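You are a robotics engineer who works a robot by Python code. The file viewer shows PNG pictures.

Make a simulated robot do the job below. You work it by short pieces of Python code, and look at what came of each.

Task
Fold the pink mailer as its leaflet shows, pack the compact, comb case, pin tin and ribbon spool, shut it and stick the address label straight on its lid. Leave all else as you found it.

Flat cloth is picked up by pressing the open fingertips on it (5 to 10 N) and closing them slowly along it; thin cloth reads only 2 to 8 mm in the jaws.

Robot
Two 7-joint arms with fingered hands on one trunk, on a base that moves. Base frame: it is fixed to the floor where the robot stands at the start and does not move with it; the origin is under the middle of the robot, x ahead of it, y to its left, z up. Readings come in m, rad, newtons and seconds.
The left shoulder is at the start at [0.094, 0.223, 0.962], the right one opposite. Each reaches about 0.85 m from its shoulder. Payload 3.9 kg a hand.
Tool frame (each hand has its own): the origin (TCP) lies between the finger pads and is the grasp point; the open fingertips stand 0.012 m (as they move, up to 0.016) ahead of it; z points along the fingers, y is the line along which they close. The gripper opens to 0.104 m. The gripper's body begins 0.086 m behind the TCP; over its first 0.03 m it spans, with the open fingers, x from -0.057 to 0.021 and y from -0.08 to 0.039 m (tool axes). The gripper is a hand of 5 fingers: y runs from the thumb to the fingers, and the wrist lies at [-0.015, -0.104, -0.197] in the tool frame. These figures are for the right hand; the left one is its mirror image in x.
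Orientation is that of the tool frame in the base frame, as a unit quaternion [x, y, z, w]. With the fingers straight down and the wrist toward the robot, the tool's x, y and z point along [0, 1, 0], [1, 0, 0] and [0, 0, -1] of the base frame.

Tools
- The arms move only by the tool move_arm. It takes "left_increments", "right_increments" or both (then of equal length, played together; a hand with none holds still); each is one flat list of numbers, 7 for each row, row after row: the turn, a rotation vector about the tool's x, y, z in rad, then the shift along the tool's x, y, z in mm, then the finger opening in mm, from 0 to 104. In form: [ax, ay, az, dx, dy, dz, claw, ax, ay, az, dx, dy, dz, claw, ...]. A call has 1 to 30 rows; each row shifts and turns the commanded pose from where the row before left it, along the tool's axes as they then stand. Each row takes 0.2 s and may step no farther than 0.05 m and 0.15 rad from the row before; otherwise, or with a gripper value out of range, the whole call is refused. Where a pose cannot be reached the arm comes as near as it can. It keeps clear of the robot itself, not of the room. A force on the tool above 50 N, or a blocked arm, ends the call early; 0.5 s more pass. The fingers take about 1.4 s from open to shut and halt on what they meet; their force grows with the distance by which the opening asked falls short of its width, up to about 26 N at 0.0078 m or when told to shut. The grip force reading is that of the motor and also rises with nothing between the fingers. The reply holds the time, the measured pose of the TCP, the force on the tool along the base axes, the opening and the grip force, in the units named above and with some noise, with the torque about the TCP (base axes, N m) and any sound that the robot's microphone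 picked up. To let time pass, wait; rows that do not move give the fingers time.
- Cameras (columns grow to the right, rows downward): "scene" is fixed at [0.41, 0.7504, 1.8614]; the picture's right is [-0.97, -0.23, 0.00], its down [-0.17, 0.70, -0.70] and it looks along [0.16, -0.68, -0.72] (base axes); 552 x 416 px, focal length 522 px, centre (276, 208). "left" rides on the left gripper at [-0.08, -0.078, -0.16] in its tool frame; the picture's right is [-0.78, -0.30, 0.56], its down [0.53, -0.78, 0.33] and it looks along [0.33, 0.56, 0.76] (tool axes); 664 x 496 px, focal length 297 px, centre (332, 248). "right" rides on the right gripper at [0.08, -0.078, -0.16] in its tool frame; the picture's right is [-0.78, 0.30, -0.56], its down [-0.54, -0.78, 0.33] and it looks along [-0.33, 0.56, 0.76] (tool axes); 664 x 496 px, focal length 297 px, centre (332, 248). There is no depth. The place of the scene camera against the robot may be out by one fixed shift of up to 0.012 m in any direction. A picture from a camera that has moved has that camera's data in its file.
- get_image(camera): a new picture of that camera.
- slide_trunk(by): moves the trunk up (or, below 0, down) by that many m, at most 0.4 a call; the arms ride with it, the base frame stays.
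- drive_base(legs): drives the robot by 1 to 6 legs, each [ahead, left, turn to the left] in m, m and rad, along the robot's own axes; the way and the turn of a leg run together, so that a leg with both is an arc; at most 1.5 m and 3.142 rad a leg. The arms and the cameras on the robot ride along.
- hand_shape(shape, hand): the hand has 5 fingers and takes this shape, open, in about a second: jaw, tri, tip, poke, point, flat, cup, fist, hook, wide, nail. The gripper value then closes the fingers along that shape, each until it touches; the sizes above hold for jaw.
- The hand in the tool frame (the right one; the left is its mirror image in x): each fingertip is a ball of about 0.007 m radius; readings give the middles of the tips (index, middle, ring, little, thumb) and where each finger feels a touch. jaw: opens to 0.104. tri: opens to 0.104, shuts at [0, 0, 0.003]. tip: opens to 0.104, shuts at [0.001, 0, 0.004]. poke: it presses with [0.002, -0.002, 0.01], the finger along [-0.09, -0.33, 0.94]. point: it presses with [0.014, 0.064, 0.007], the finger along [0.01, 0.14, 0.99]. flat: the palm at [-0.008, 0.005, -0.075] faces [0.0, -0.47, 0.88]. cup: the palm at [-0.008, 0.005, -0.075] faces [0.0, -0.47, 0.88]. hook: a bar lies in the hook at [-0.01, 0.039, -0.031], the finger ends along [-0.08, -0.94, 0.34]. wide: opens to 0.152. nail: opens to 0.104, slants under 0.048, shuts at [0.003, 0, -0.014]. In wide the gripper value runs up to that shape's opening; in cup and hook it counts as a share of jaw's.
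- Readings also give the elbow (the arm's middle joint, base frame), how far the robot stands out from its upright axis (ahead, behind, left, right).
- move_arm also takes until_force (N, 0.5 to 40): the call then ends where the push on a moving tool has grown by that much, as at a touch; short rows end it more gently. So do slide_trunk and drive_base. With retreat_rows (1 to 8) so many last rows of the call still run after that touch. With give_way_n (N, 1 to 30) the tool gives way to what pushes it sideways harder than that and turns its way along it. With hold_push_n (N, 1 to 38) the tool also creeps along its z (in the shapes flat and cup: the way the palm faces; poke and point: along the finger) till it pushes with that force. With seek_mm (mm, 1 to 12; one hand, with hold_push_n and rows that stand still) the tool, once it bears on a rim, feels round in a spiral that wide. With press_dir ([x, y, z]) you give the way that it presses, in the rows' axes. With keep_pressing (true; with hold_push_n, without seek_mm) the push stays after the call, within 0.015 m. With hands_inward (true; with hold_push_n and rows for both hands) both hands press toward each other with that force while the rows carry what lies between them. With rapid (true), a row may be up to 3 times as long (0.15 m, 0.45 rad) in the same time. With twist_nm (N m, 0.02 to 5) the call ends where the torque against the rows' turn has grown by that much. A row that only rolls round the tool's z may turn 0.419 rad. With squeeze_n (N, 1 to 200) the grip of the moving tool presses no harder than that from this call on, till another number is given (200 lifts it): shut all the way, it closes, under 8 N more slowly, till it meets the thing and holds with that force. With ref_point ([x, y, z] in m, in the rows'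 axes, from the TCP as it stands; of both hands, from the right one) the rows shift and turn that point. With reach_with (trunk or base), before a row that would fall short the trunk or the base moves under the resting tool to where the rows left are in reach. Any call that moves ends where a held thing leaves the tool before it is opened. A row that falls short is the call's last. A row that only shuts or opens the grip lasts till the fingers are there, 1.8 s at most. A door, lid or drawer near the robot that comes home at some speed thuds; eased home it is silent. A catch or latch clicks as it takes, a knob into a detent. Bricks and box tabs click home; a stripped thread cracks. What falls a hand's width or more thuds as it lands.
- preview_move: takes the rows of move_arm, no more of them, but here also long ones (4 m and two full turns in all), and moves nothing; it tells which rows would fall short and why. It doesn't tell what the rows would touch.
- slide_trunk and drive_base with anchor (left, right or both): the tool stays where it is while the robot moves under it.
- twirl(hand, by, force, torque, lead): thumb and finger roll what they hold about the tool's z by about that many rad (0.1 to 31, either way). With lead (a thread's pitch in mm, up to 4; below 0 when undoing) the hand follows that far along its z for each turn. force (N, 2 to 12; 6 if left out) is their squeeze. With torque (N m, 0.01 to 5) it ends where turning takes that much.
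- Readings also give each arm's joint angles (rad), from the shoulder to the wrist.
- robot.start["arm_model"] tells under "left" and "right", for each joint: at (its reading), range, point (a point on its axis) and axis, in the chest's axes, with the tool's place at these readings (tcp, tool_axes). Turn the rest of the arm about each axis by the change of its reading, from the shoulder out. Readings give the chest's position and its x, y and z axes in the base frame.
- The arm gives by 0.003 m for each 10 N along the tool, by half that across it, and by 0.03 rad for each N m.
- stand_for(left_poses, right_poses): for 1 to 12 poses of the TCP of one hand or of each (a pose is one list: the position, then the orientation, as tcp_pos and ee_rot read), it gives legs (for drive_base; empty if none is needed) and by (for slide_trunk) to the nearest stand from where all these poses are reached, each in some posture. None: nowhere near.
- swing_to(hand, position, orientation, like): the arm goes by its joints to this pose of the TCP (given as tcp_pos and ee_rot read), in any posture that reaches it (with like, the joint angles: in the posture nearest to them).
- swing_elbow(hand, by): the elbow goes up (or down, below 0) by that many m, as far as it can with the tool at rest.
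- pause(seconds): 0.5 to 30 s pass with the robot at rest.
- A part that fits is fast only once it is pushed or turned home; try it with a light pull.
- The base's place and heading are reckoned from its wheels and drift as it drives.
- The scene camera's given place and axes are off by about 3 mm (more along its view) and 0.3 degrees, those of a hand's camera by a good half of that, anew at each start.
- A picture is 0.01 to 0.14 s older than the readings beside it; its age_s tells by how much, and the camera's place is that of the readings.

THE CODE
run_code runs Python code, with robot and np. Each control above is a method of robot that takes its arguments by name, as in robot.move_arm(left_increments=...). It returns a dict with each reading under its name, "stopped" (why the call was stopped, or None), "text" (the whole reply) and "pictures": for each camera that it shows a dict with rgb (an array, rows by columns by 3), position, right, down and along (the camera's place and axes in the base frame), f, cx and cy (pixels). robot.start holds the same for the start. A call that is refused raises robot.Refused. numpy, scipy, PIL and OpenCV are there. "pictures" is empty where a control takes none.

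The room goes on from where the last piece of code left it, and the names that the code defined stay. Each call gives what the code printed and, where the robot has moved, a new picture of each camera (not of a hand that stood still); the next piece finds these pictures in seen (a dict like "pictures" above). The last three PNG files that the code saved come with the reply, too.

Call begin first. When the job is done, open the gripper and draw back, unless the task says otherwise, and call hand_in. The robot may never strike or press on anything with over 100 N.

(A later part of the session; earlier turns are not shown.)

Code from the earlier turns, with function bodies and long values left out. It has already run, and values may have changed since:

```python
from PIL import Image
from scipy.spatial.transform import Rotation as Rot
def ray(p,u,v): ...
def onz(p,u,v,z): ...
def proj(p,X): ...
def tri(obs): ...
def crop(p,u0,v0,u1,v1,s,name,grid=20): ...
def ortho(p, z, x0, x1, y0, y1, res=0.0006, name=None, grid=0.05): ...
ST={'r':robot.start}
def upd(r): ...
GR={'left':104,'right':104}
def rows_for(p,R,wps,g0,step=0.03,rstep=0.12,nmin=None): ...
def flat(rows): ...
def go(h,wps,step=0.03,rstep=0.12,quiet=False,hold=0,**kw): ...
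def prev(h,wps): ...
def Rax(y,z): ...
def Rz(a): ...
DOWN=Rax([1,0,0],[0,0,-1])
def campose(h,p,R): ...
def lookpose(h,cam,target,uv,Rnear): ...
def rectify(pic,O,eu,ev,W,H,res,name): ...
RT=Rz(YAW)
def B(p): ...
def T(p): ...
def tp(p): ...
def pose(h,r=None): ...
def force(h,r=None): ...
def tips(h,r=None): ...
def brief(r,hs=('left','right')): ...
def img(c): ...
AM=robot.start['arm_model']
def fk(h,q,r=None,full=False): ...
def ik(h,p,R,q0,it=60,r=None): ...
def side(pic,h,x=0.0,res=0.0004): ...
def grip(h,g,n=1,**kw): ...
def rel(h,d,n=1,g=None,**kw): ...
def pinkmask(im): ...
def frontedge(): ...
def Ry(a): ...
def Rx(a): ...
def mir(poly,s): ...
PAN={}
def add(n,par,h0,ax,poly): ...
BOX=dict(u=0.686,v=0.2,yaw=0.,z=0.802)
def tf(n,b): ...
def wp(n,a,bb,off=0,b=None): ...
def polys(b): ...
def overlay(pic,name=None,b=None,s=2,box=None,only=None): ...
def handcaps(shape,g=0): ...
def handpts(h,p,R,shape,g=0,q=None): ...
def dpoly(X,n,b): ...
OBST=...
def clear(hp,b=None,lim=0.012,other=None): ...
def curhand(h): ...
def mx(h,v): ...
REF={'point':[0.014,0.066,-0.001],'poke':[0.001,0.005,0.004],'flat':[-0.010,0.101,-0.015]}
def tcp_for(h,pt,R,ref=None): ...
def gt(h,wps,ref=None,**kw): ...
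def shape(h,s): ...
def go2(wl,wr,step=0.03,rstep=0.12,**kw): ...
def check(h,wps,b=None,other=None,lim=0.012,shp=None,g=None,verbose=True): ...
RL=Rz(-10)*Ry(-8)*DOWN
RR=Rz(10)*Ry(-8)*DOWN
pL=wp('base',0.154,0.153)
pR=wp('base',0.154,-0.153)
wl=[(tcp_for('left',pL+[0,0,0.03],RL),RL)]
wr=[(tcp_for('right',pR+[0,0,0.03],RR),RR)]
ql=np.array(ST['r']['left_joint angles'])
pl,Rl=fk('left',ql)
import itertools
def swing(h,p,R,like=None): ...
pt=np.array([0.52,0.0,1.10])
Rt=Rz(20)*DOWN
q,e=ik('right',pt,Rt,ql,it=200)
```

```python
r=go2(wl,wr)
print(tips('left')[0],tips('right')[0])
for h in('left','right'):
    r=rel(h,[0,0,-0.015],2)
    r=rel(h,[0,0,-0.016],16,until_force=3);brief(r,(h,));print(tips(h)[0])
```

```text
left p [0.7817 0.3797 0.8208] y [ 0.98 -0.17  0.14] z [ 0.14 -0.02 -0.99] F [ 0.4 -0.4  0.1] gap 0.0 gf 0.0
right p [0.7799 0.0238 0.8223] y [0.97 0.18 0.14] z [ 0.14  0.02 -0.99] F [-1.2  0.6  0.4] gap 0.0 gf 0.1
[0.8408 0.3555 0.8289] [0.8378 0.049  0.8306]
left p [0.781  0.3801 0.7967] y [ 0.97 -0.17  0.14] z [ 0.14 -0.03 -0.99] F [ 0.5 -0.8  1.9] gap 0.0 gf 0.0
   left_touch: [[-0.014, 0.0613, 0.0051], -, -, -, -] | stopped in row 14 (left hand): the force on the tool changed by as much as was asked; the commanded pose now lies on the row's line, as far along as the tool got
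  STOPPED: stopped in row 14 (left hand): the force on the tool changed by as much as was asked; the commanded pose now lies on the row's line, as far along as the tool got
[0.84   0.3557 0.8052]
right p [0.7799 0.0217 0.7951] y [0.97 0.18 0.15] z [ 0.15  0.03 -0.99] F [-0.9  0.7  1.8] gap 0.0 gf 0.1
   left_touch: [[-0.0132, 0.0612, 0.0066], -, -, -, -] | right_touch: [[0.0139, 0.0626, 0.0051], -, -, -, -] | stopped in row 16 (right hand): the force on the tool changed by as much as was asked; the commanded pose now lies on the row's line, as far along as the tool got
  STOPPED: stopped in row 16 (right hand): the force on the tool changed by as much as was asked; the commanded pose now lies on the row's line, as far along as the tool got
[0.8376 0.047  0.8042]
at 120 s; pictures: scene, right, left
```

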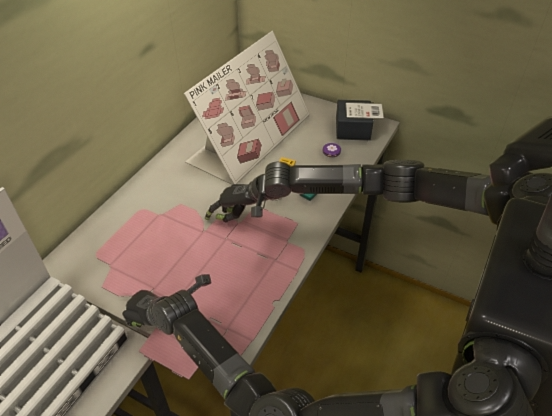

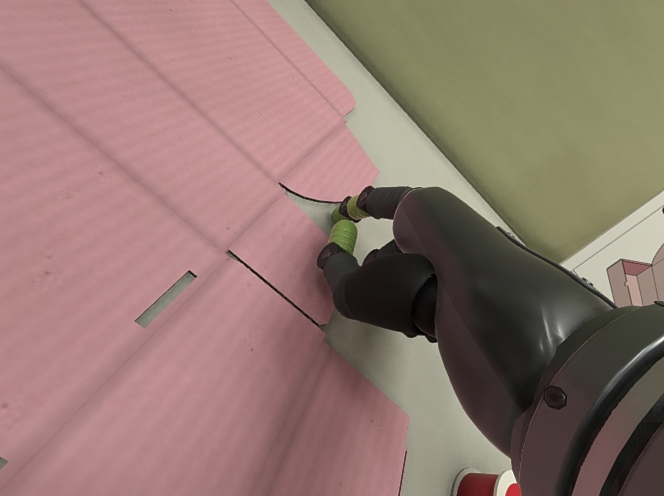

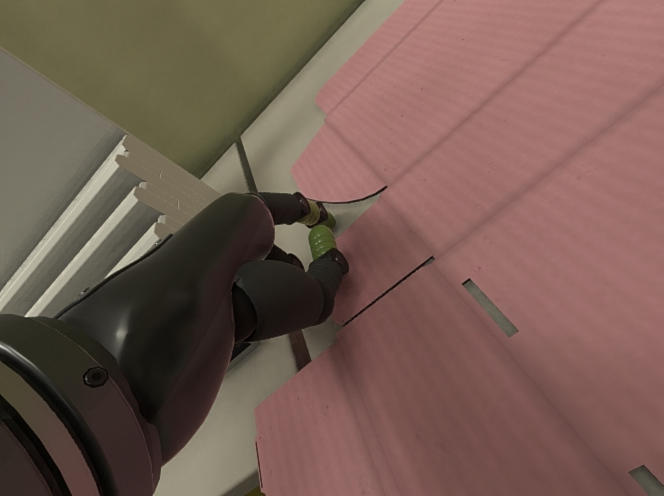

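```python
ZT=0.798;BOX['z']=0.8;OBST['table'][1][2]=ZT;OBST['table2'][1][2]=ZT
def rel2(dl,dr,n,**kw):
    inc={}
    for h,d in(('left',dl),('right',dr)):
        R=pose(h)[1];inc[h+'_increments']=flat([[0,0,0]+list(R.inv().apply(np.array(d,float))*1000/n)+[GR[h]]]*n)
    r=upd(robot.move_arm(**inc,**kw));brief(r);return r
r=rel2([-0.06,0,0],[-0.06,0,0],12);print(tips('left')[0],tips('right')[0])
```

```text
left p [0.7213 0.3819 0.7966] y [ 0.98 -0.16  0.14] z [ 0.14 -0.03 -0.99] F [ 0.6 -0.6  0.6] gap 0.0963 gf 0.0
right p [0.7202 0.0242 0.7957] y [0.97 0.18 0.15] z [ 0.14  0.03 -0.99] F [0.5 0.2 3.2] gap 0.0 gf 0.0
   left_touch: [[-0.0134, 0.0594, 0.0042], -, -, -, -] | right_touch: [[0.0139, 0.062, 0.005], -, -, -, -]
[0.779  0.3579 0.8061] [0.778  0.0494 0.8044]
at 123 s; pictures: scene, right, left
```

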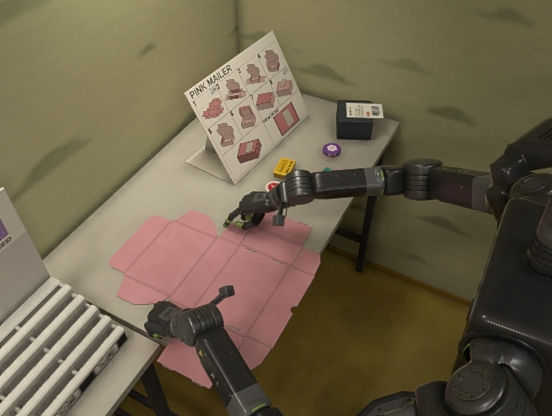

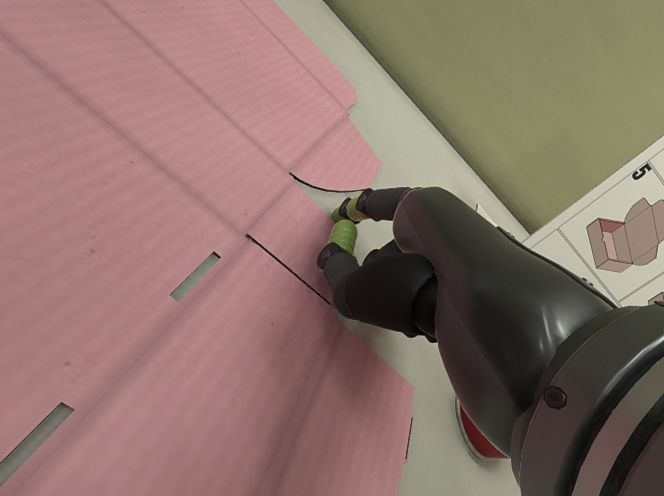

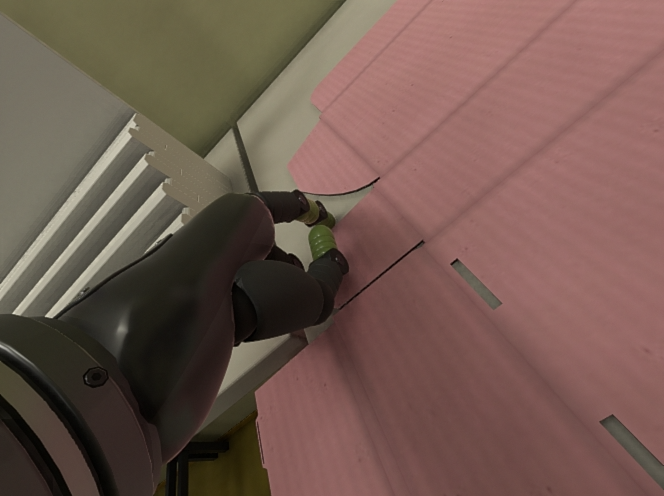

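```python
r=rel2([-0.07,0,0],[-0.07,0,0],14);print(tips('left')[0],tips('right')[0])
r=rel2([0.005,0,0.05],[0.005,0,0.05],3)
r=go2([([0.56,0.42,0.95],Rz(-30)*DOWN)],[([0.52,-0.02,0.95],Rz(30)*DOWN)])
BOX.update(u=0.562,v=0.2025)
overlay(img('right'),'a.png');overlay(img('left'),'b.png');
```

```text
left p [0.65   0.3826 0.796 ] y [ 0.98 -0.16  0.15] z [ 0.15 -0.02 -0.99] F [-0.6  1.2  2.2] gap 0.0 gf 0.1
right p [0.6491 0.0247 0.7955] y [0.97 0.18 0.15] z [ 0.14  0.03 -0.99] F [ 1.4 -0.3  2.8] gap 0.0963 gf 0.0
   left_touch: [[-0.0142, 0.0609, 0.0049], -, -, -, -] | right_touch: [[0.014, 0.0612, 0.0048], -, -, -, -]
[0.7076 0.3586 0.8057] [0.7073 0.0481 0.8039]
left p [0.6551 0.3808 0.8447] y [ 0.97 -0.17  0.14] z [ 0.14 -0.03 -0.99] F [ 0.1 -0.2  0.2] gap 0.0958 gf 0.1
right p [0.6528 0.0246 0.8444] y [0.97 0.18 0.14] z [ 0.14  0.03 -0.99] F [ 0.2 -0.1 -1.2] gap 0.0 gf 0.0
left p [0.5591 0.4205 0.9501] y [ 0.86 -0.5   0.  ] z [ 0. -0. -1.] F [-0.1 -0.8  0. ] gap 0.0958 gf 0.0
right p [ 0.5186 -0.02    0.9496] y [ 0.87  0.5  -0.  ] z [-0.  0. -1.] F [0.  0.  0.1] gap 0.0 gf 0.0
at 130 s; pictures: scene, right, left, a.png, b.png
```

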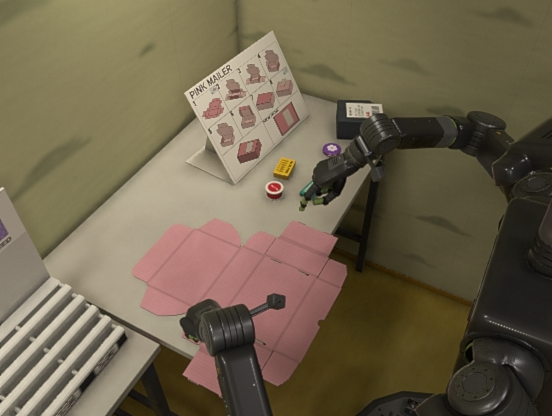

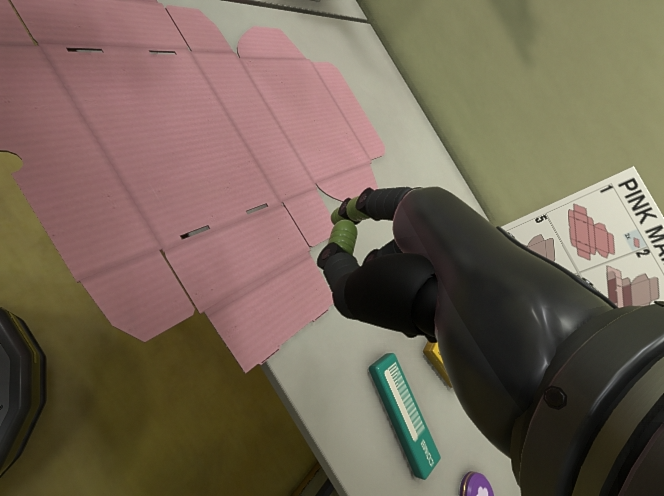

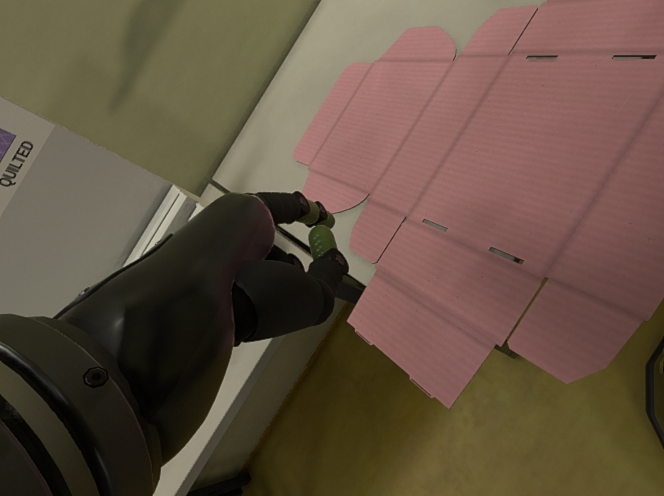

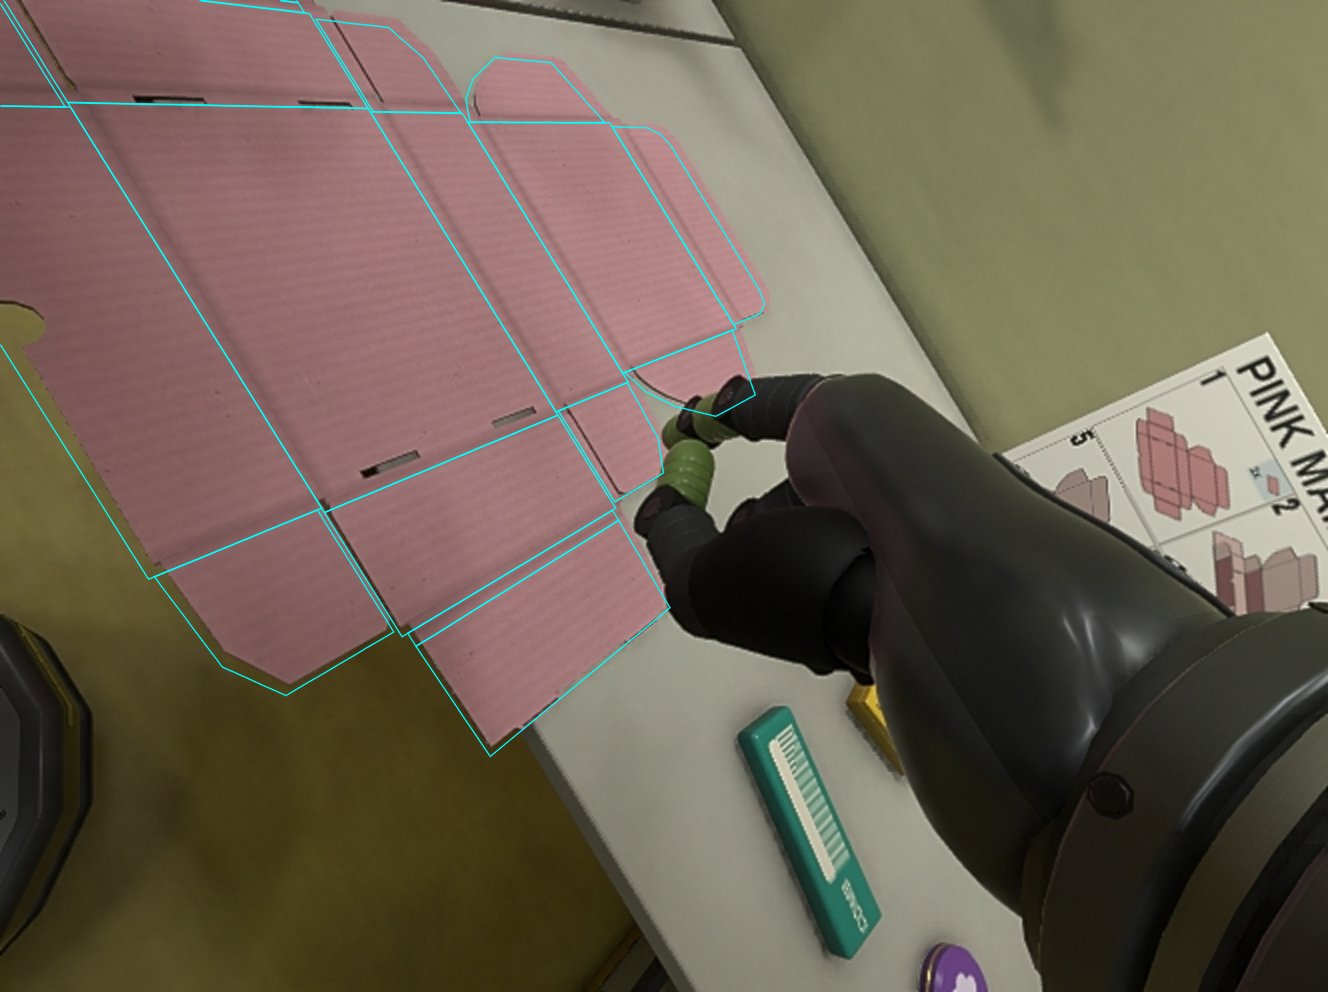

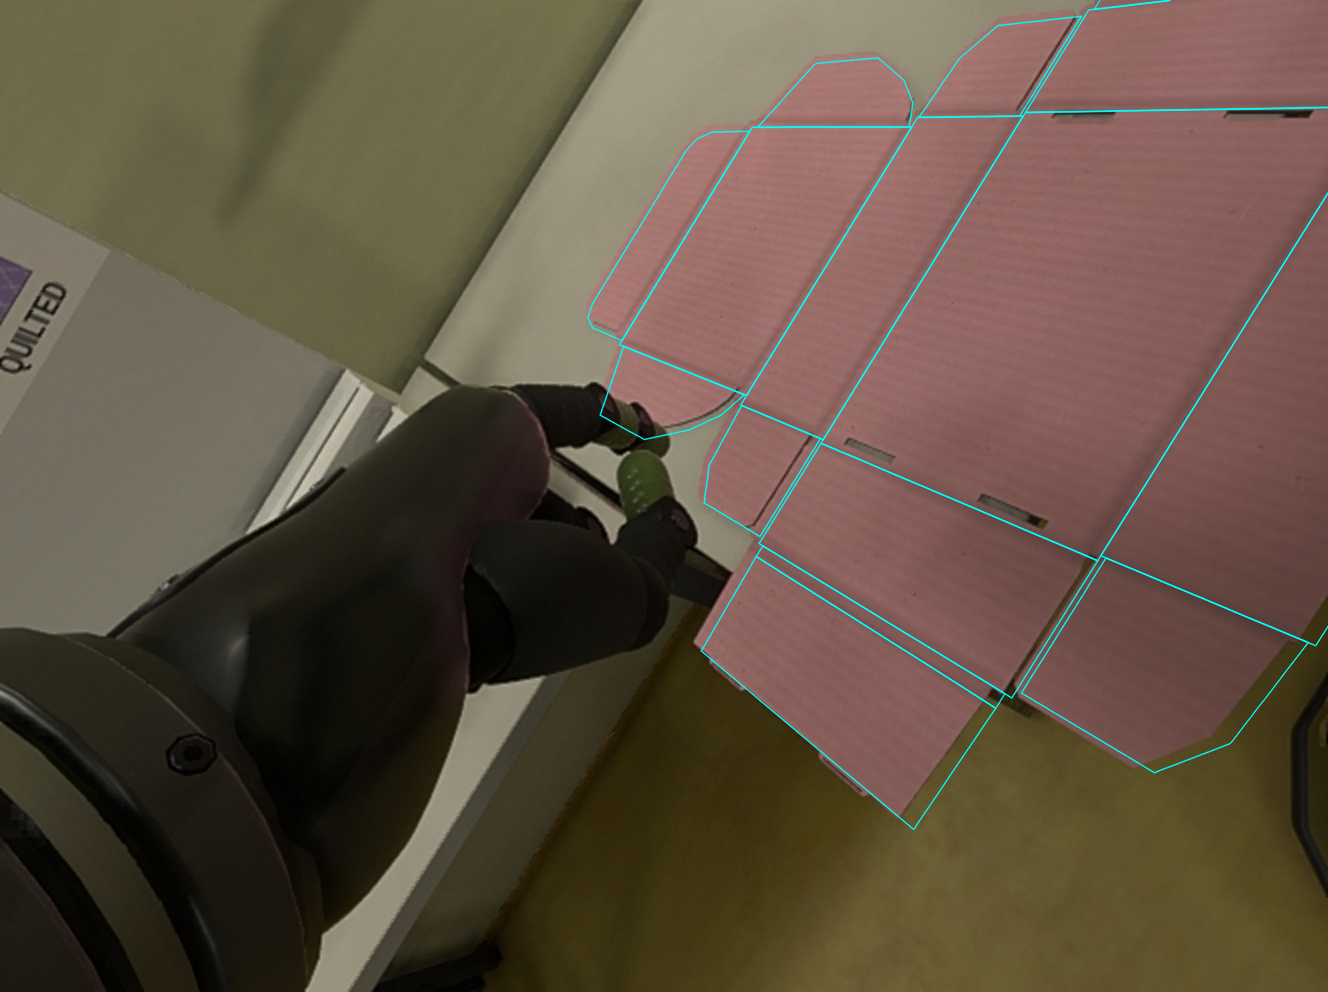

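```python
BOX.update(u=0.567,v=0.204)
shape('left','jaw');shape('right','flat')
print(ST['r']['right_fingertips'])
RH=Rz(-80)*DOWN
ph=wp('base',0.100,0.0,0.014)
hpL=check('left',[(ph,RH)],b=dict(BOX,tilt=55,back=55),lim=0.03)
RF=Rz(35)*Ry(-30)*DOWN
W=[];Bs=[]
for t in(0,15,30,45,55):
    b=dict(BOX,tilt=t,back=t);Bs.append(b)
    W.append((tcp_for('right',wp('base',-0.118,-0.025,-0.009,b),RF),RF))
pre=(tcp_for('right',wp('base',-0.19,-0.06,-0.03),RF),RF)
check('right',[pre]+W,b=[BOX]+Bs,other=hpL)
prev('right',[(pre[0]+[0,0,0.15],RF),pre]+W);prev('left',[(ph,RH)]);
```

```text
[[0.0123, 0.0928, -0.0211], [-0.011, 0.099, -0.012], [-0.0335, 0.0912, -0.0167], [-0.055, 0.0654, -0.0263], [0.0436, 0.0554, -0.0469]]
0 err 0.0000 [ 1.18  0.11 -0.91  0.76  1.36 -1.23 -0.99] base/i2:24 base/t1:21 base/t2:10 front/cam:20 front/fore:22 back/i1:20 back/i2:2 back/l2:20 back/m1:20 back/m2:2 back/r1:24 back/r2:6 back/t1:23 back/t2:2 lid/l2:18 lid/m1:26 lid/m2:15 lid/r1:24 lid/r2:6 feL/fore:-9 table/i1:23 table/i2:5 table/l2:21 table/m1:23 table/m2:5 table/r1:27 table/r2:9 table/t1:26 table/t2:5
0 err 0.0001 [-0.32  0.83 -0.83  2.18 -1.   -0.42  1.34] 
1 err 0.0000 [ 0.03  0.77 -1.    2.15 -0.6  -0.55  1.09] front/i1:1 front/i2:-3 front/l0:1 front/l1:-7 front/l2:-3 front/m0:4 front/m1:-9 front/m2:-6 front/r0:-1 front/r1:-8 front/r2:-4 feR/l0:9 feR/l1:10
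2 err 0.0001 [ 0.13  0.83 -1.04  2.31 -0.44 -0.69  1.01] front/i1:6 front/i2:4 front/l0:4 front/l1:-1 front/l2:1 front/m0:7 front/m1:-2 front/m2:-1 front/r0:2 front/r1:-2 front/r2:-1 feR/l0:11 feR/l1:12
3 err 0.0001 [ 0.28  0.85 -1.04  2.41 -0.25 -0.8   0.94] front/i2:10 front/l0:10 front/l1:5 front/l2:5 front/m1:3 front/m2:1 front/r0:8 front/r1:2 front/r2:0
4 err 0.0001 [ 0.45  0.85 -1.02  2.44 -0.04 -0.89  0.89] front/l1:9 front/l2:4 front/m1:8 front/m2:1 front/r1:5 front/r2:-1
5 err 0.0000 [ 0.56  0.84 -1.01  2.41  0.09 -0.92  0.86] front/l1:11 front/l2:4 front/m1:10 front/m2:1 front/r1:7 front/r2:-2
right hand would fall short: row 1, 2 (row 1: joint 4 at its end (1 is at the shoulder); short by 0.15 m and 0.297 rad; another posture of the arm reaches the last pose; with reach_with the robot looks for a place from which the rows are in reach)
right fingertips at the last pose, as now bent (base frame): [[0.537, 0.06, 0.954], [0.554, 0.041, 0.949], [0.553, 0.018, 0.949], [0.535, -0.012, 0.945], [0.484, 0.073, 0.957]]
every row is in reach
left fingertips at the last pose, as now bent (base frame): [[0.688, -0.021, 0.811], [0.705, -0.027, 0.811], [0.722, -0.029, 0.815], [0.736, -0.025, 0.832], [0.702, 0.091, 0.813]]
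at 132 s; pictures: scene, right, left
```

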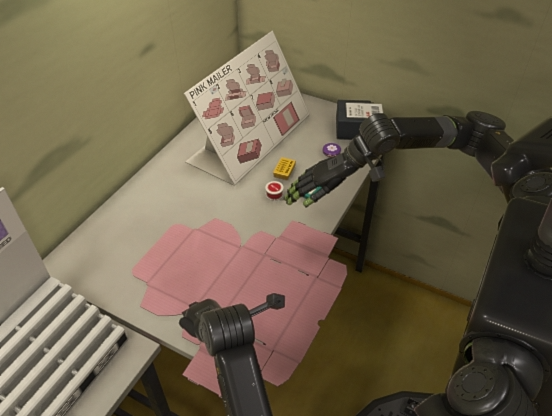

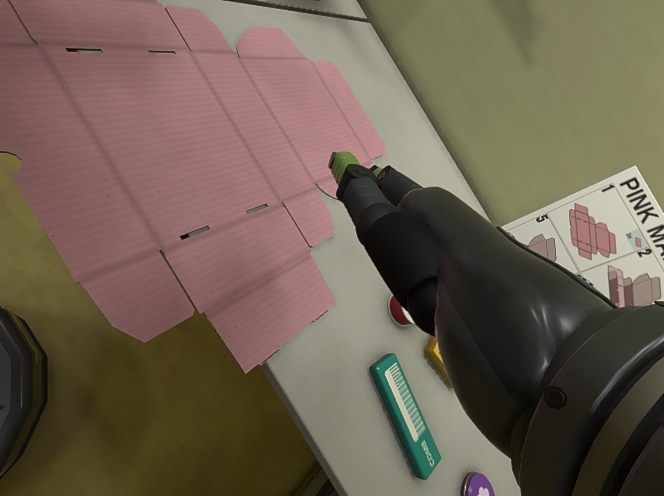

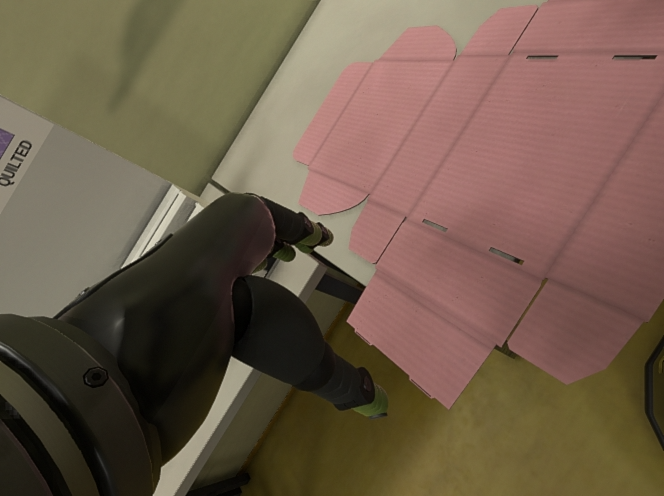

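```python
import time
_AM={}
for h in AM:
    ax=np.array(AM[h]['axis']);ax/=np.linalg.norm(ax,axis=1)[:,None]
    K=[np.array([[0,-a[2],a[1]],[a[2],0,-a[0]],[-a[1],a[0],0]]) for a in ax]
    _AM[h]=(ax,np.array(AM[h]['point']),K,[k@k for k in K],np.array(AM[h]['at']),np.array(AM[h]['tcp']),np.array(AM[h]['tool_axes']).T)
RTi=RT.inv().as_matrix();I3=np.eye(3);CH={'d':np.zeros(3)}
def fk(h,q,r=None,full=False):
    r=r or ST['r'];ax,pt,K,K2,at,tcp,ta=_AM[h]
    Rm=RTi@np.array(r['chest axes']).T;t=RTi@np.array(r['chest position'])+CH['d'];pts=np.empty((7,3));axs=np.empty((7,3))
    d=np.asarray(q)-at;s=np.sin(d);c=1-np.cos(d)
    for i in range(7):
        pts[i]=Rm@pt[i]+t;axs[i]=Rm@ax[i]
        Rm=Rm@(I3+s[i]*K[i]+c[i]*K2[i]);t=pts[i]-Rm@pt[i]
    p=Rm@tcp+t;R=Rm@ta
    if full: return p,R,pts,axs
    return p,Rot.from_matrix(R)
def ik(h,p,R,q0,it=60,r=None):
    rng=np.array(AM[h]['range']);q=np.array(q0,float);Rt=R.as_matrix();mid=np.array([0.8,0.7,-0.8,1.4,0.5,-0.5,0.0]);hw=(rng[:,1]-rng[:,0])/2
    for k in range(it):
        pp,RR,pts,axs=fk(h,q,r,full=True)
        E=Rt@RR.T;w_=np.array([E[2,1]-E[1,2],E[0,2]-E[2,0],E[1,0]-E[0,1]])/2;sn=np.linalg.norm(w_);ang=np.arctan2(sn,(np.trace(E)-1)/2)
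        e=np.r_[p-pp,0.3*w_*(ang/max(sn,1e-9))]
        if np.linalg.norm(e)<5e-4: break
        D=pp-pts
        J=np.vstack([axs[:,1]*D[:,2]-axs[:,2]*D[:,1],axs[:,2]*D[:,0]-axs[:,0]*D[:,2],axs[:,0]*D[:,1]-axs[:,1]*D[:,0],0.3*axs.T])
        w=np.ones(7)
        for _ in range(2):
            Jw=J*w;dq=w*(Jw.T@np.linalg.solve(Jw@Jw.T+1e-4*np.eye(6),e))
            bad=((q<=rng[:,0]+0.03)&(dq<0))|((q>=rng[:,1]-0.03)&(dq>0))
            if not bad.any(): break
            w=np.where(bad,0.0,w)
        dq*=min(1,0.3/max(1e-9,np.abs(dq).max()));q=np.clip(q+dq,rng[:,0]+0.02,rng[:,1]-0.02)
    return q,np.linalg.norm(e)
def margin(h,q):
    rng=np.array(AM[h]['range']);m=np.minimum(q-rng[:,0],rng[:,1]-q);m[3]=min(m[3],q[3]-0.35);return m.min()
def mind(hp,b,skip=(),other=None):
    N,X,rad=hp;best=(1,'')
    for n in PAN:
        d=dpoly(X,n,b)-rad
        for pn,parts in skip:
            if pn==n or pn=='*': d=np.where(np.isin(N,parts),1,d)
        i=d.argmin();best=min(best,(d[i],n+'/'+N[i]))
    for n,(lo,hi) in OBST.items():
        d=np.linalg.norm(np.maximum(0,np.maximum(np.array(lo)-X,X-np.array(hi))),axis=1)-rad
        for pn,parts in skip:
            if pn==n or pn=='*': d=np.where(np.isin(N,parts),1,d)
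        i=d.argmin();best=min(best,(d[i],n+'/'+N[i]))
    if other is not None:
        d=(np.linalg.norm(X[::2,None]-other[1][None,::2],axis=-1)-other[2][None,::2]).min(1)-rad[::2]-0.01
        i=d.argmin();best=min(best,(d[i],'OTHER/'+N[::2][i]))
    return best
def ori(yaw,pitch,roll=0):
    # roll about the finger (tool z), pitch up from straight down, yaw about vertical
    return Rz(yaw)*Ry(-pitch)*DOWN*Rz(roll)
def search(h,shp,ref,pts,bs,cands,skip=(),other=None,g=0,top=8,q0=None,cap=0.02):
    res=[]
    for c in cands:
        cs=c if isinstance(c[0],tuple) else [c]*len(pts)
        q=np.array(ST['r'][h+'_joint angles'] if q0 is None else q0);mg=9;md=(1,'');ok=True
        for k,(pt,b) in enumerate(zip(pts,bs)):
            R=ori(*cs[k]);p=np.array(pt)-R.apply(ref);q,e=ik(h,p,R,q,it=50)
            if e>0.003: ok=False;break
            mg=min(mg,margin(h,q));d=mind(handpts(h,p,R,shp,g,q),b,skip,other);md=min(md,(d[0],d[1]+'@%d'%k))
            if md[0]<-0.015: ok=False;break
        if ok: res.append((min(md[0],cap)*50+min(mg,0.4),c,round(mg,2),round(md[0]*1000),md[1],q.round(2)))
    res.sort(key=lambda x:-x[0])
    for x in res[:top]: print(*x[1:])
    return res
t0=time.time()
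Bs=[dict(BOX,tilt=t,back=t) for t in(0,0,25,50)]
pts=[wp('base',-0.17,-0.04,-0.025)]+[wp('base',-0.118,-0.025,-0.009,b) for b in Bs[1:]]
search('right','flat',mx('right',REF['flat']),pts,Bs,[(y,p,0) for y in(30,45,60,75) for p in(30,40,50,60)],skip=[('front',['m2','r2','i2'])],other=hpL)
search('right','point',mx('right',REF['point']),pts,Bs,[(y,p,r_) for y in(45,60,75,90) for p in(75,90,100) for r_ in(0,45,90,135)],skip=[('front',['i2'])],other=hpL)
print(time.time()-t0)
```

```text
(45, 60, 0) 0.53 4 front/l2@3 [ 0.    0.54 -0.54  1.98 -0.62  0.15  1.06]
(30, 60, 0) 0.21 5 front/m1@1 [-0.13  0.36 -0.55  2.06 -1.39 -0.11  1.58]
(45, 50, 0) 0.38 1 front/m1@1 [ 0.22  0.82 -0.82  2.14 -0.56 -0.17  1.21]
(30, 50, 0) 0.21 1 front/m1@1 [-0.33 -0.19 -0.13  2.22 -2.3   0.62  2.12]
(60, 60, 0) 0.68 -6 front/l2@3 [ 0.38  0.81 -0.92  1.83  0.07  0.39  0.67]
(45, 40, 0) 0.25 -4 front/r0@1 [ 0.52  0.97 -1.08  2.26 -0.2  -0.4   1.07]
(30, 40, 0) 0.16 -3 front/m1@1 [ 0.25  0.72 -0.92  2.36 -0.37 -0.77  0.95]
(60, 50, 0) 0.54 -8 front/l2@3 [ 0.56  0.96 -1.09  1.97  0.15  0.19  0.71]
(75, 100, 90) 0.4 3 front/i1@1 [-0.1   0.35 -0.52  2.11  0.66 -0.08  1.24]
(60, 100, 45) 0.47 3 front/i1@1 [-0.01  0.15 -0.52  1.61  0.1   0.69  0.98]
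(75, 100, 45) 0.61 3 front/i1@1 [ 0.32  0.49 -0.98  1.56  0.58  0.85  0.9 ]
(60, 100, 90) 0.39 3 front/i1@1 [-0.28 -0.01 -0.45  2.11 -0.02 -0.09  1.54]
(90, 100, 90) 0.49 2 front/i1@3 [ 0.54  0.87 -1.22  2.03  1.26  0.37  1.16]
(90, 100, 45) 0.46 2 front/i1@3 [ 0.74  0.61 -1.51  1.45  0.81  1.1   1.02]
(60, 90, 45) 0.53 0 front/i1@1 [-0.08  0.2  -0.47  1.78 -0.03  0.45  1.06]
(75, 90, 45) 0.8 0 front/i1@1 [ 0.27  0.58 -0.91  1.71  0.54  0.62  0.89]
2.6769917011260986
at 132 s; pictures: none, as the robot has not moved
```

```python
RF=ori(45,57)
def chk_path(h,wps,b=None,other=None,lim=0.012,shp=None,g=None,n=4):
    p,R=pose(h);q=ST['r'][h+'_joint angles'];b=b or BOX
    for i,w in enumerate(wps):
        p1=np.array(w[0]);R1=w[1] if w[1] is not None else R;rv=(R.inv()*R1).as_rotvec();md=(1,'');me=0;mg=9
        for t in np.linspace(0,1,n+1)[1:]:
            pp=p+(p1-p)*t;RR=R*Rot.from_rotvec(rv*t);q,e=ik(h,pp,RR,q);me=max(me,e);mg=min(mg,margin(h,q))
            md=min(md,mind(handpts(h,pp,RR,shp or ST['r'][h+'_shape'],GR[h] if g is None else g,q),b,(),other))
        print(h,i,'err %.3f margin %.2f'%(me,mg),'min %.0f mm'%(md[0]*1000),md[1]);p,R=p1,R1
def tw(h,pt,R,ref=None): return (tcp_for(h,pt,R,ref),R)
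W=[tw('right',[0.40,0.10,0.90],RF),tw('right',[0.385,0.15,0.86],RF),tw('right',[0.385,0.15,0.775],RF),tw('right',wp('base',-0.118,-0.025,-0.022),RF)]
chk_path('right',W,other=hpL);prev('right',W)
```

```text
right 0 err 0.000 margin 0.13 min 75 mm feR/l2
right 1 err 0.000 margin 0.44 min 42 mm front/l2
right 2 err 0.000 margin 0.60 min 19 mm front/l2
right 3 err 0.000 margin 0.64 min 14 mm front/m2
every row is in reach
right fingertips at the last pose, as now bent (base frame): [[0.463, 0.075, 0.774], [0.484, 0.061, 0.775], [0.488, 0.037, 0.771], [0.48, 0.007, 0.755], [0.411, 0.08, 0.757]]
at 132 s; pictures: scene
```

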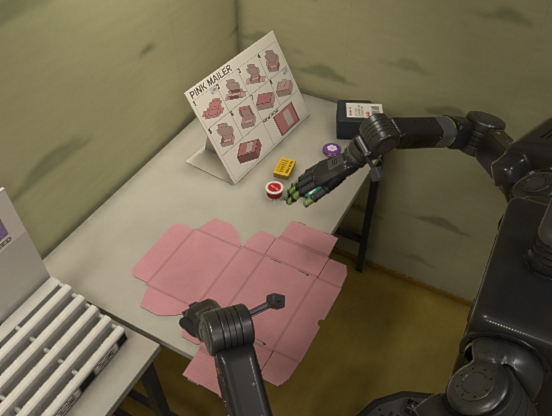

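```python
def press(h,F,maxd=0.03,keep=True):
    r=rel(h,[0,0,-maxd],int(maxd/0.0015),until_force=3)
    pd=[float(x) for x in pose(h)[1].inv().apply([0,0,-1])]
    r=upd(robot.move_arm(**{h+'_increments':[0,0,0,0,0,0,GR[h]]*8},hold_push_n=F,press_dir=pd,keep_pressing=keep));brief(r,(h,));return r
r=go('left',[(ph+[0,0,0.06],RH),(ph+[0,0,0.008],RH)])
press('left',12,0.02);print(tips('left'))
r=go('right',W);print(tips('right'));brief(r,('left',))
```

```text
left p [0.669  0.2062 0.8233] y [ 0.17 -0.98  0.  ] z [ 0.  0. -1.] F [1.2 0.3 0. ] gap 0.1028 gf 0.0
left p [0.6685 0.2042 0.8133] y [ 0.18 -0.98  0.02] z [ 0.01 -0.02 -1.  ] F [-1.4  3.1 11.5] gap 0.1025 gf 0.1
   left_mean force: [-0.47, 2.53, 9.85] | left_still pressing with: 12 | left_touch: [-, [0.0084, 0.062, 0.0115], -, -, [0.0007, -0.0599, 0.0083]] | right_mean force: [0.03, -0.1, -0.05]
[[0.6728 0.147  0.8114]
 [0.6901 0.1482 0.811 ]
 [0.7063 0.1513 0.8155]
 [0.7192 0.1587 0.8325]
 [0.6586 0.2632 0.8096]]
right p [0.412  0.1571 0.6853] y [0.38 0.38 0.84] z [ 0.6   0.59 -0.54] F [ 0.3 -0.  -0.5] gap 0.0959 gf 0.1
   left_still pressing with: 12 | left_touch: [-, [0.0084, 0.0617, 0.0109], -, -, [-0.0018, -0.0585, 0.0099]]
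[[0.4252 0.1874 0.78  ]
 [0.4488 0.1792 0.7846]
 [0.4581 0.1564 0.7795]
 [0.4591 0.1262 0.7691]
 [0.3774 0.1791 0.7582]]
left p [0.6675 0.206  0.8128] y [ 0.17 -0.98  0.02] z [ 0.02 -0.02 -1.  ] F [-0.   3.7 12.6] gap 0.0956 gf 0.0
   left_still pressing with: 12 | left_touch: [-, [0.0084, 0.0617, 0.0109], -, -, [-0.0018, -0.0585, 0.0099]]
at 145 s; pictures: scene, right, left
```

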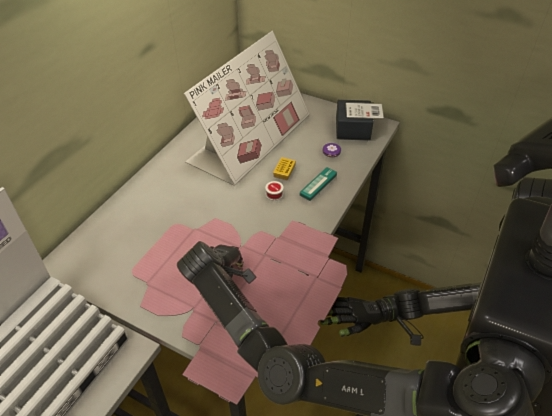

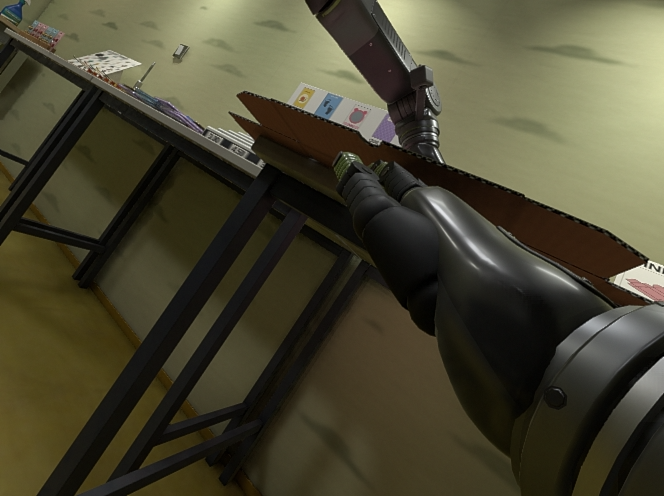

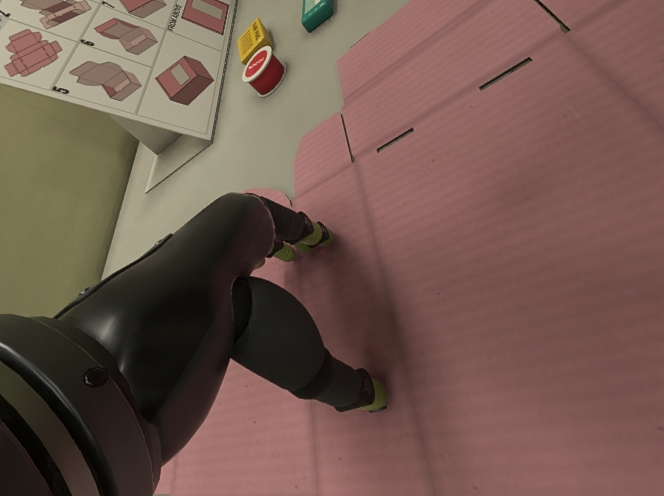

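```python
for t in(35,40,45,50): print(t,mind(curhand('left'),dict(BOX,tilt=t,back=t),[('*',['i2','m2','r2','t2','t1'])]))
def meanF(h,s=1.0):
    r=upd(robot.pause(seconds=s));return T(r[h+'_mean force']).round(2)
print('F0',meanF('right'))
def arcpts(fn,ts): return [fn(t) for t in ts]
f_t=lambda t: wp('base',-0.118,-0.025,-0.008,dict(BOX,tilt=t,back=t))
for ts in([0,3,6],[9,12,15],[18,21,25]):
    r=gt('right',[(f_t(t),RF) for t in ts],step=0.006);print(ts[-1],meanF('right'),tips('right')[1])
overlay(img('scene'),'c.png',b=dict(BOX,tilt=25,back=25),s=4,box=(110,190,380,416));
```

```text
35 (np.float64(0.01822775724738444), 'lid/l2')
40 (np.float64(0.016941072210448514), 'feL/fore')
45 (np.float64(0.00822263056394875), 'feL/fore')
50 (np.float64(-0.001195173647347357), 'feL/fore')
F0 [ 0.15  0.16 -0.23]
right p [0.4132 0.1558 0.7168] y [0.39 0.38 0.84] z [ 0.59  0.59 -0.55] F [ 0.4  0.4 -0.3] gap 0.0959 gf 0.1
   left_still pressing with: 12 | left_touch: [-, [0.0084, 0.0624, 0.011], -, -, [-0.0046, -0.0624, 0.008]] | right_touch: [-, [-0.0146, 0.1158, -0.0199], -, -, -]
6 [ 0.28  0.15 -0.65] [0.4492 0.1773 0.8166]
right p [0.4148 0.158  0.7504] y [0.38 0.39 0.84] z [ 0.59  0.6  -0.54] F [-0.3 -0.8 -1.4] gap 0.0959 gf 0.2
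   left_still pressing with: 12 | left_touch: [-, [0.0072, 0.0624, 0.0115], -, -, [-0.0028, -0.0613, 0.0075]] | right_touch: [-, [-0.0153, 0.1129, -0.0169], -, -, -]
15 [ 0.08 -0.36 -1.67] [0.4519 0.1819 0.8493]
right p [0.429  0.1557 0.7802] y [0.39 0.38 0.84] z [ 0.59  0.59 -0.55] F [-0.1  0.2 -2.4] gap 0.0959 gf 0.1
   left_still pressing with: 12 | left_touch: [-, [0.0076, 0.0619, 0.0112], -, -, [-0.005, -0.0618, 0.0076]] | right_touch: [-, [-0.0165, 0.114, -0.0176], -, -, -]
25 [-0.77  0.28 -1.68] [0.4655 0.1754 0.8803]
at 158 s; pictures: scene, right, left, c.png
```

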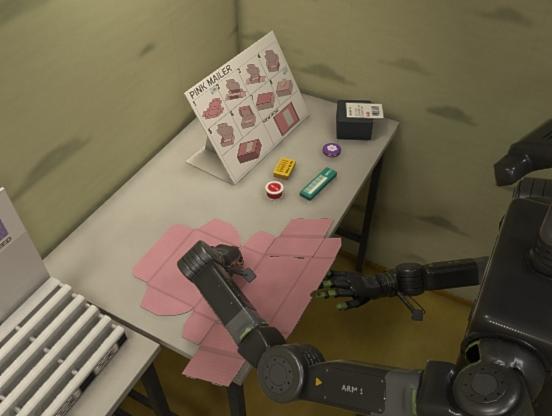

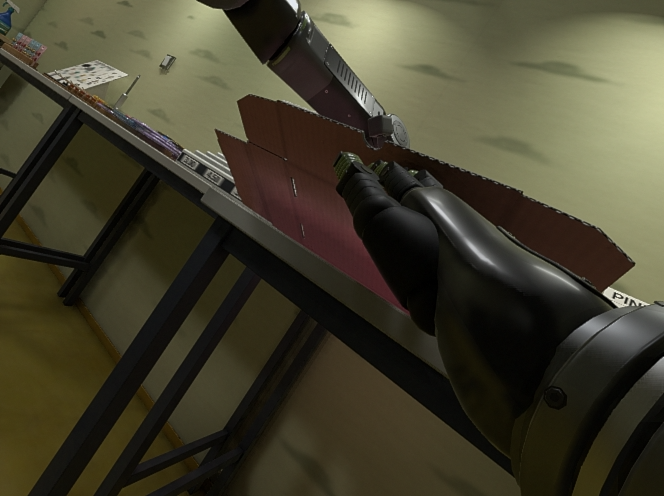

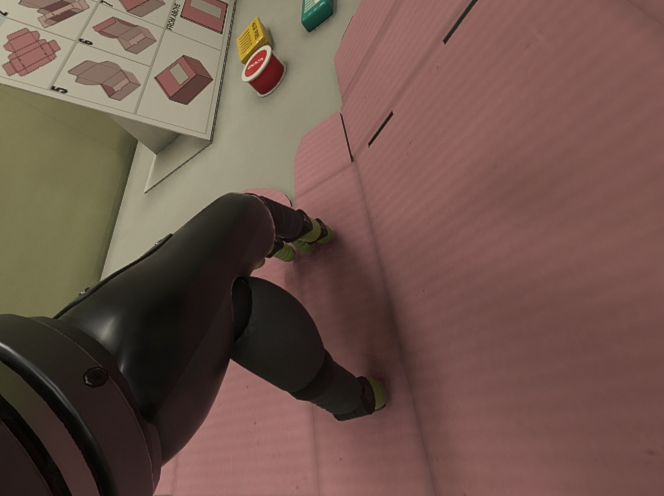

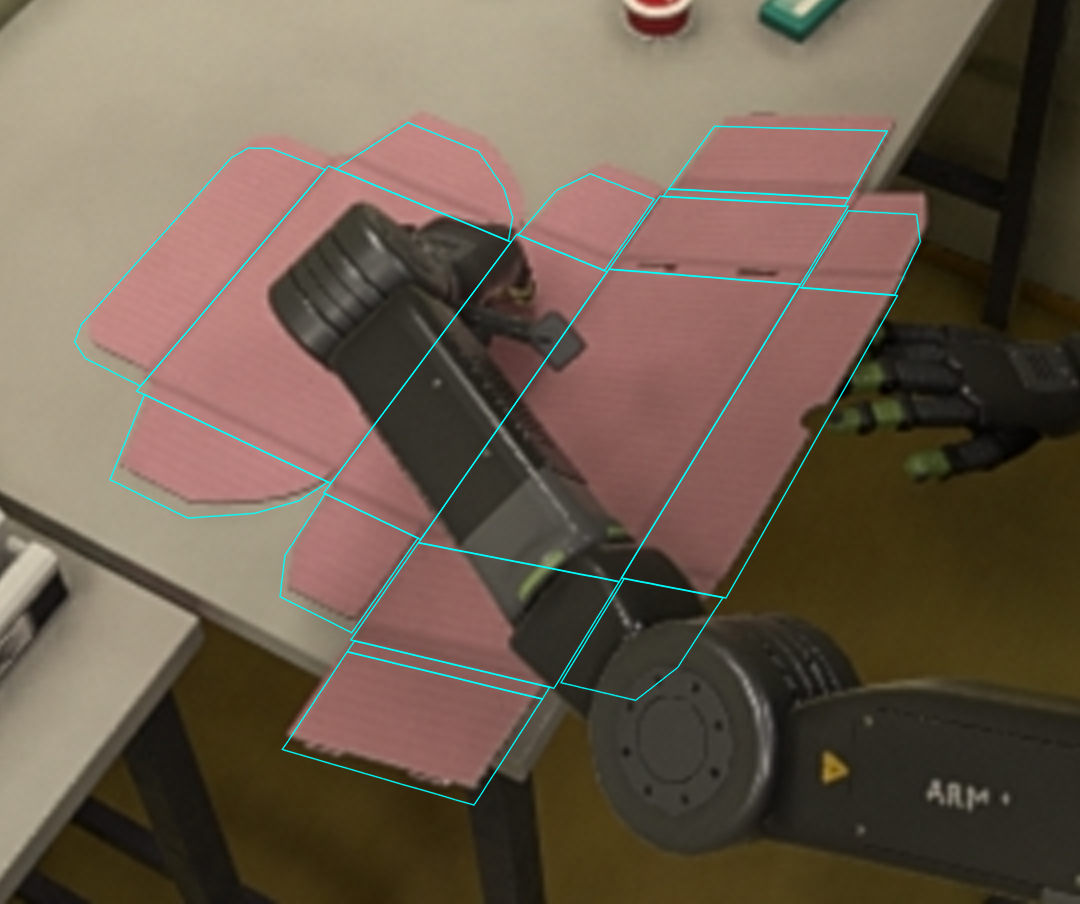

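```python
r=gt('right',[(f_t(t),RF) for t in(30,35,40,44)],step=0.006);print(meanF('right'),tips('right')[1])
a=img('right')['rgb']
r=gt('right',[(f_t(t),RF) for t in(35,25,15,5)]+[(wp('base',-0.118,-0.025,-0.03),RF)],step=0.012);print(meanF('right'),tips('right')[1])
Image.fromarray(a).save('a.png')
```

```text
right p [0.4595 0.1549 0.8358] y [0.39 0.38 0.84] z [ 0.6   0.59 -0.54] F [-0.9  0.6 -1.9] gap 0.0959 gf 0.0
   left_still pressing with: 12 | left_touch: [-, [0.007, 0.0619, 0.0115], -, -, [-0.0033, -0.0618, 0.0076]] | right_touch: [-, -, [-0.0368, 0.1056, -0.0261], -, -]
[-0.96 -0.31 -0.87] [0.4963 0.1777 0.9308]
right p [0.4096 0.155  0.6787] y [0.38 0.39 0.84] z [ 0.59  0.59 -0.55] F [-1.1  0.1  0.1] gap 0.0959 gf 0.1
   left_still pressing with: 12 | left_touch: [-, [0.0074, 0.0619, 0.0112], -, -, [-0.0047, -0.0612, 0.0085]]
[-0.26 -0.03 -0.01] [0.4475 0.1799 0.7737]
at 169 s; pictures: scene, right, a.png
```

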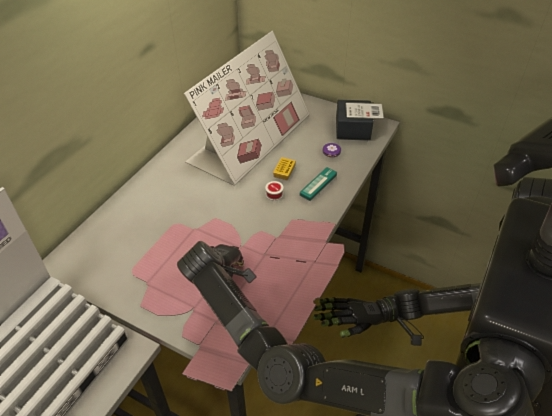

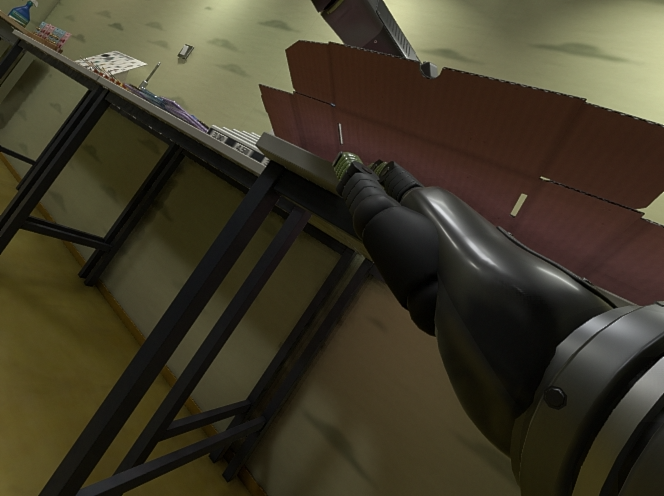

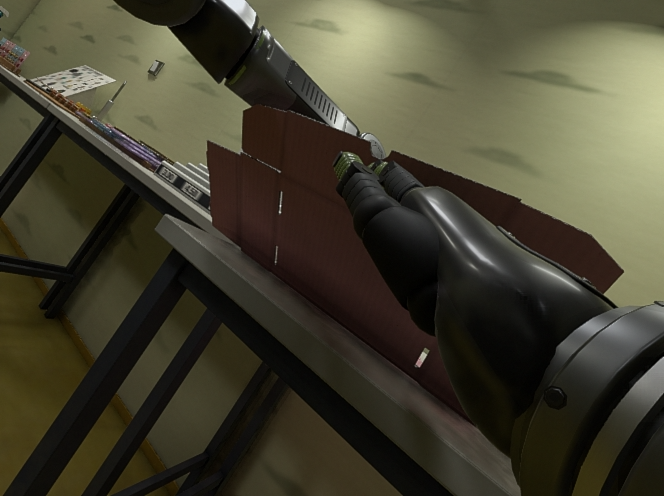

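```python
from scipy.optimize import least_squares
def solve(obs,keys,b=None,link=None):
    b=dict(b or BOX);sc=np.array([0.001 if k in'uvz' else 1 for k in keys])
    def mk(x):
        c=dict(b);c.update({k:float(v) for k,v in zip(keys,x*sc)})
        if link: link(c)
        return c
    f=lambda x: np.concatenate([proj(p,wp(n,a,bb,0,mk(x)))-[u,v] for p,n,a,bb,u,v in obs])
    s=least_squares(f,np.array([b.get(k,0) for k in keys])/sc);c=mk(s.x)
    print({k:round(c[k],4) for k in keys},'res',s.fun.round(1));return c
pr=tp(seen['right'])
c=solve([(pr,'inL',-0.069,0.258,260,85),(pr,'feL',-0.125,0.1815,286,50),(pr,'front',-0.143,0.1125,334,43),(pr,'front',-0.143,-0.1125,585,98),(pr,'front',-0.076,-0.1125,543,178)],['tilt','front'])
r=rel('left',[0,0,0.03],6);brief(r,('left',))
```

```text
{'tilt': 25.119, 'front': -1.211} res [ 1.5 -1.4  5.4 -0.1  1.4  0.1  0.3  5.1 -4.1  0.9]
left p [0.6681 0.2046 0.8344] y [ 0.18 -0.98  0.  ] z [-0. -0. -1.] F [ 1.   0.4 -0.8] gap 0.1031 gf 0.0
at 173 s; pictures: scene, left
```

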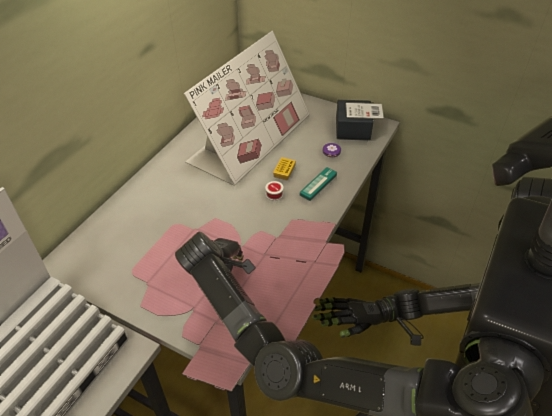

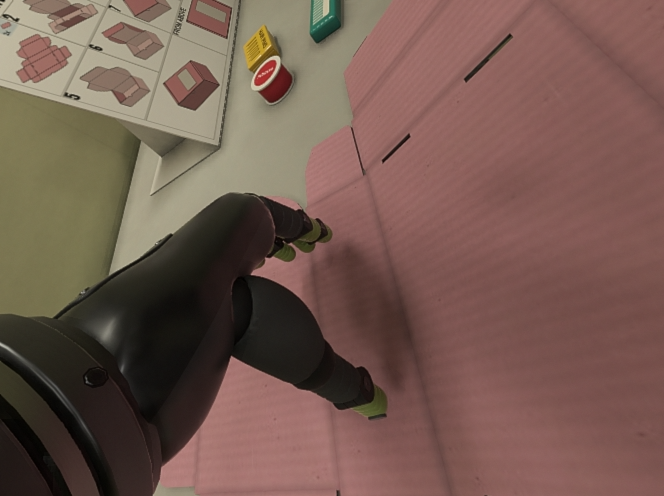

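```python
r=gt('right',[(wp('base',-0.13,-0.025,-0.04),RF)])
ph=wp('base',0.012,0.01,0.014)
r=go('left',[(pose('left')[0]+[0,0,0.04],None),(ph+[0,0,0.06],RH)])
r=go('left',[(ph+[0,0,0.008],RH)],step=0.005)
press('left',12,0.02);print(tips('left'))
BOX.update(back=25)
overlay(img('scene'),'c.png',s=4,box=(110,190,380,416));overlay(img('left'),'b.png');
```

```text
right p [0.3997 0.1583 0.6665] y [0.38 0.39 0.84] z [ 0.59  0.6  -0.54] F [-0.8 -0.6 -0.7] gap 0.0959 gf 0.2
left p [0.5791 0.2124 0.874 ] y [ 0.17 -0.99 -0.  ] z [-0.  0. -1.] F [0.4 0.8 0.1] gap 0.1031 gf 0.1
left p [0.58   0.2148 0.8232] y [ 0.17 -0.99 -0.  ] z [ 0.  0. -1.] F [ 0.4 -0.6 -0.1] gap 0.1031 gf 0.1
left p [0.5803 0.2143 0.8134] y [ 0.17 -0.99  0.03] z [ 0.02 -0.03 -1.  ] F [-2.2  3.7 12.5] gap 0.1023 gf 0.1
   left_mean force: [-0.77, 2.56, 10.11] | left_still pressing with: 12 | left_touch: [-, [0.0082, 0.0603, 0.0112], -, -, [0.0004, -0.0595, 0.0088]] | right_mean force: [-0.11, 0.0, -0.09]
[[0.5841 0.1574 0.8111]
 [0.6012 0.1593 0.8113]
 [0.6178 0.1612 0.8159]
 [0.6321 0.1665 0.8328]
 [0.5697 0.2728 0.8106]]
at 183 s; pictures: scene, right, left, c.png, b.png
```

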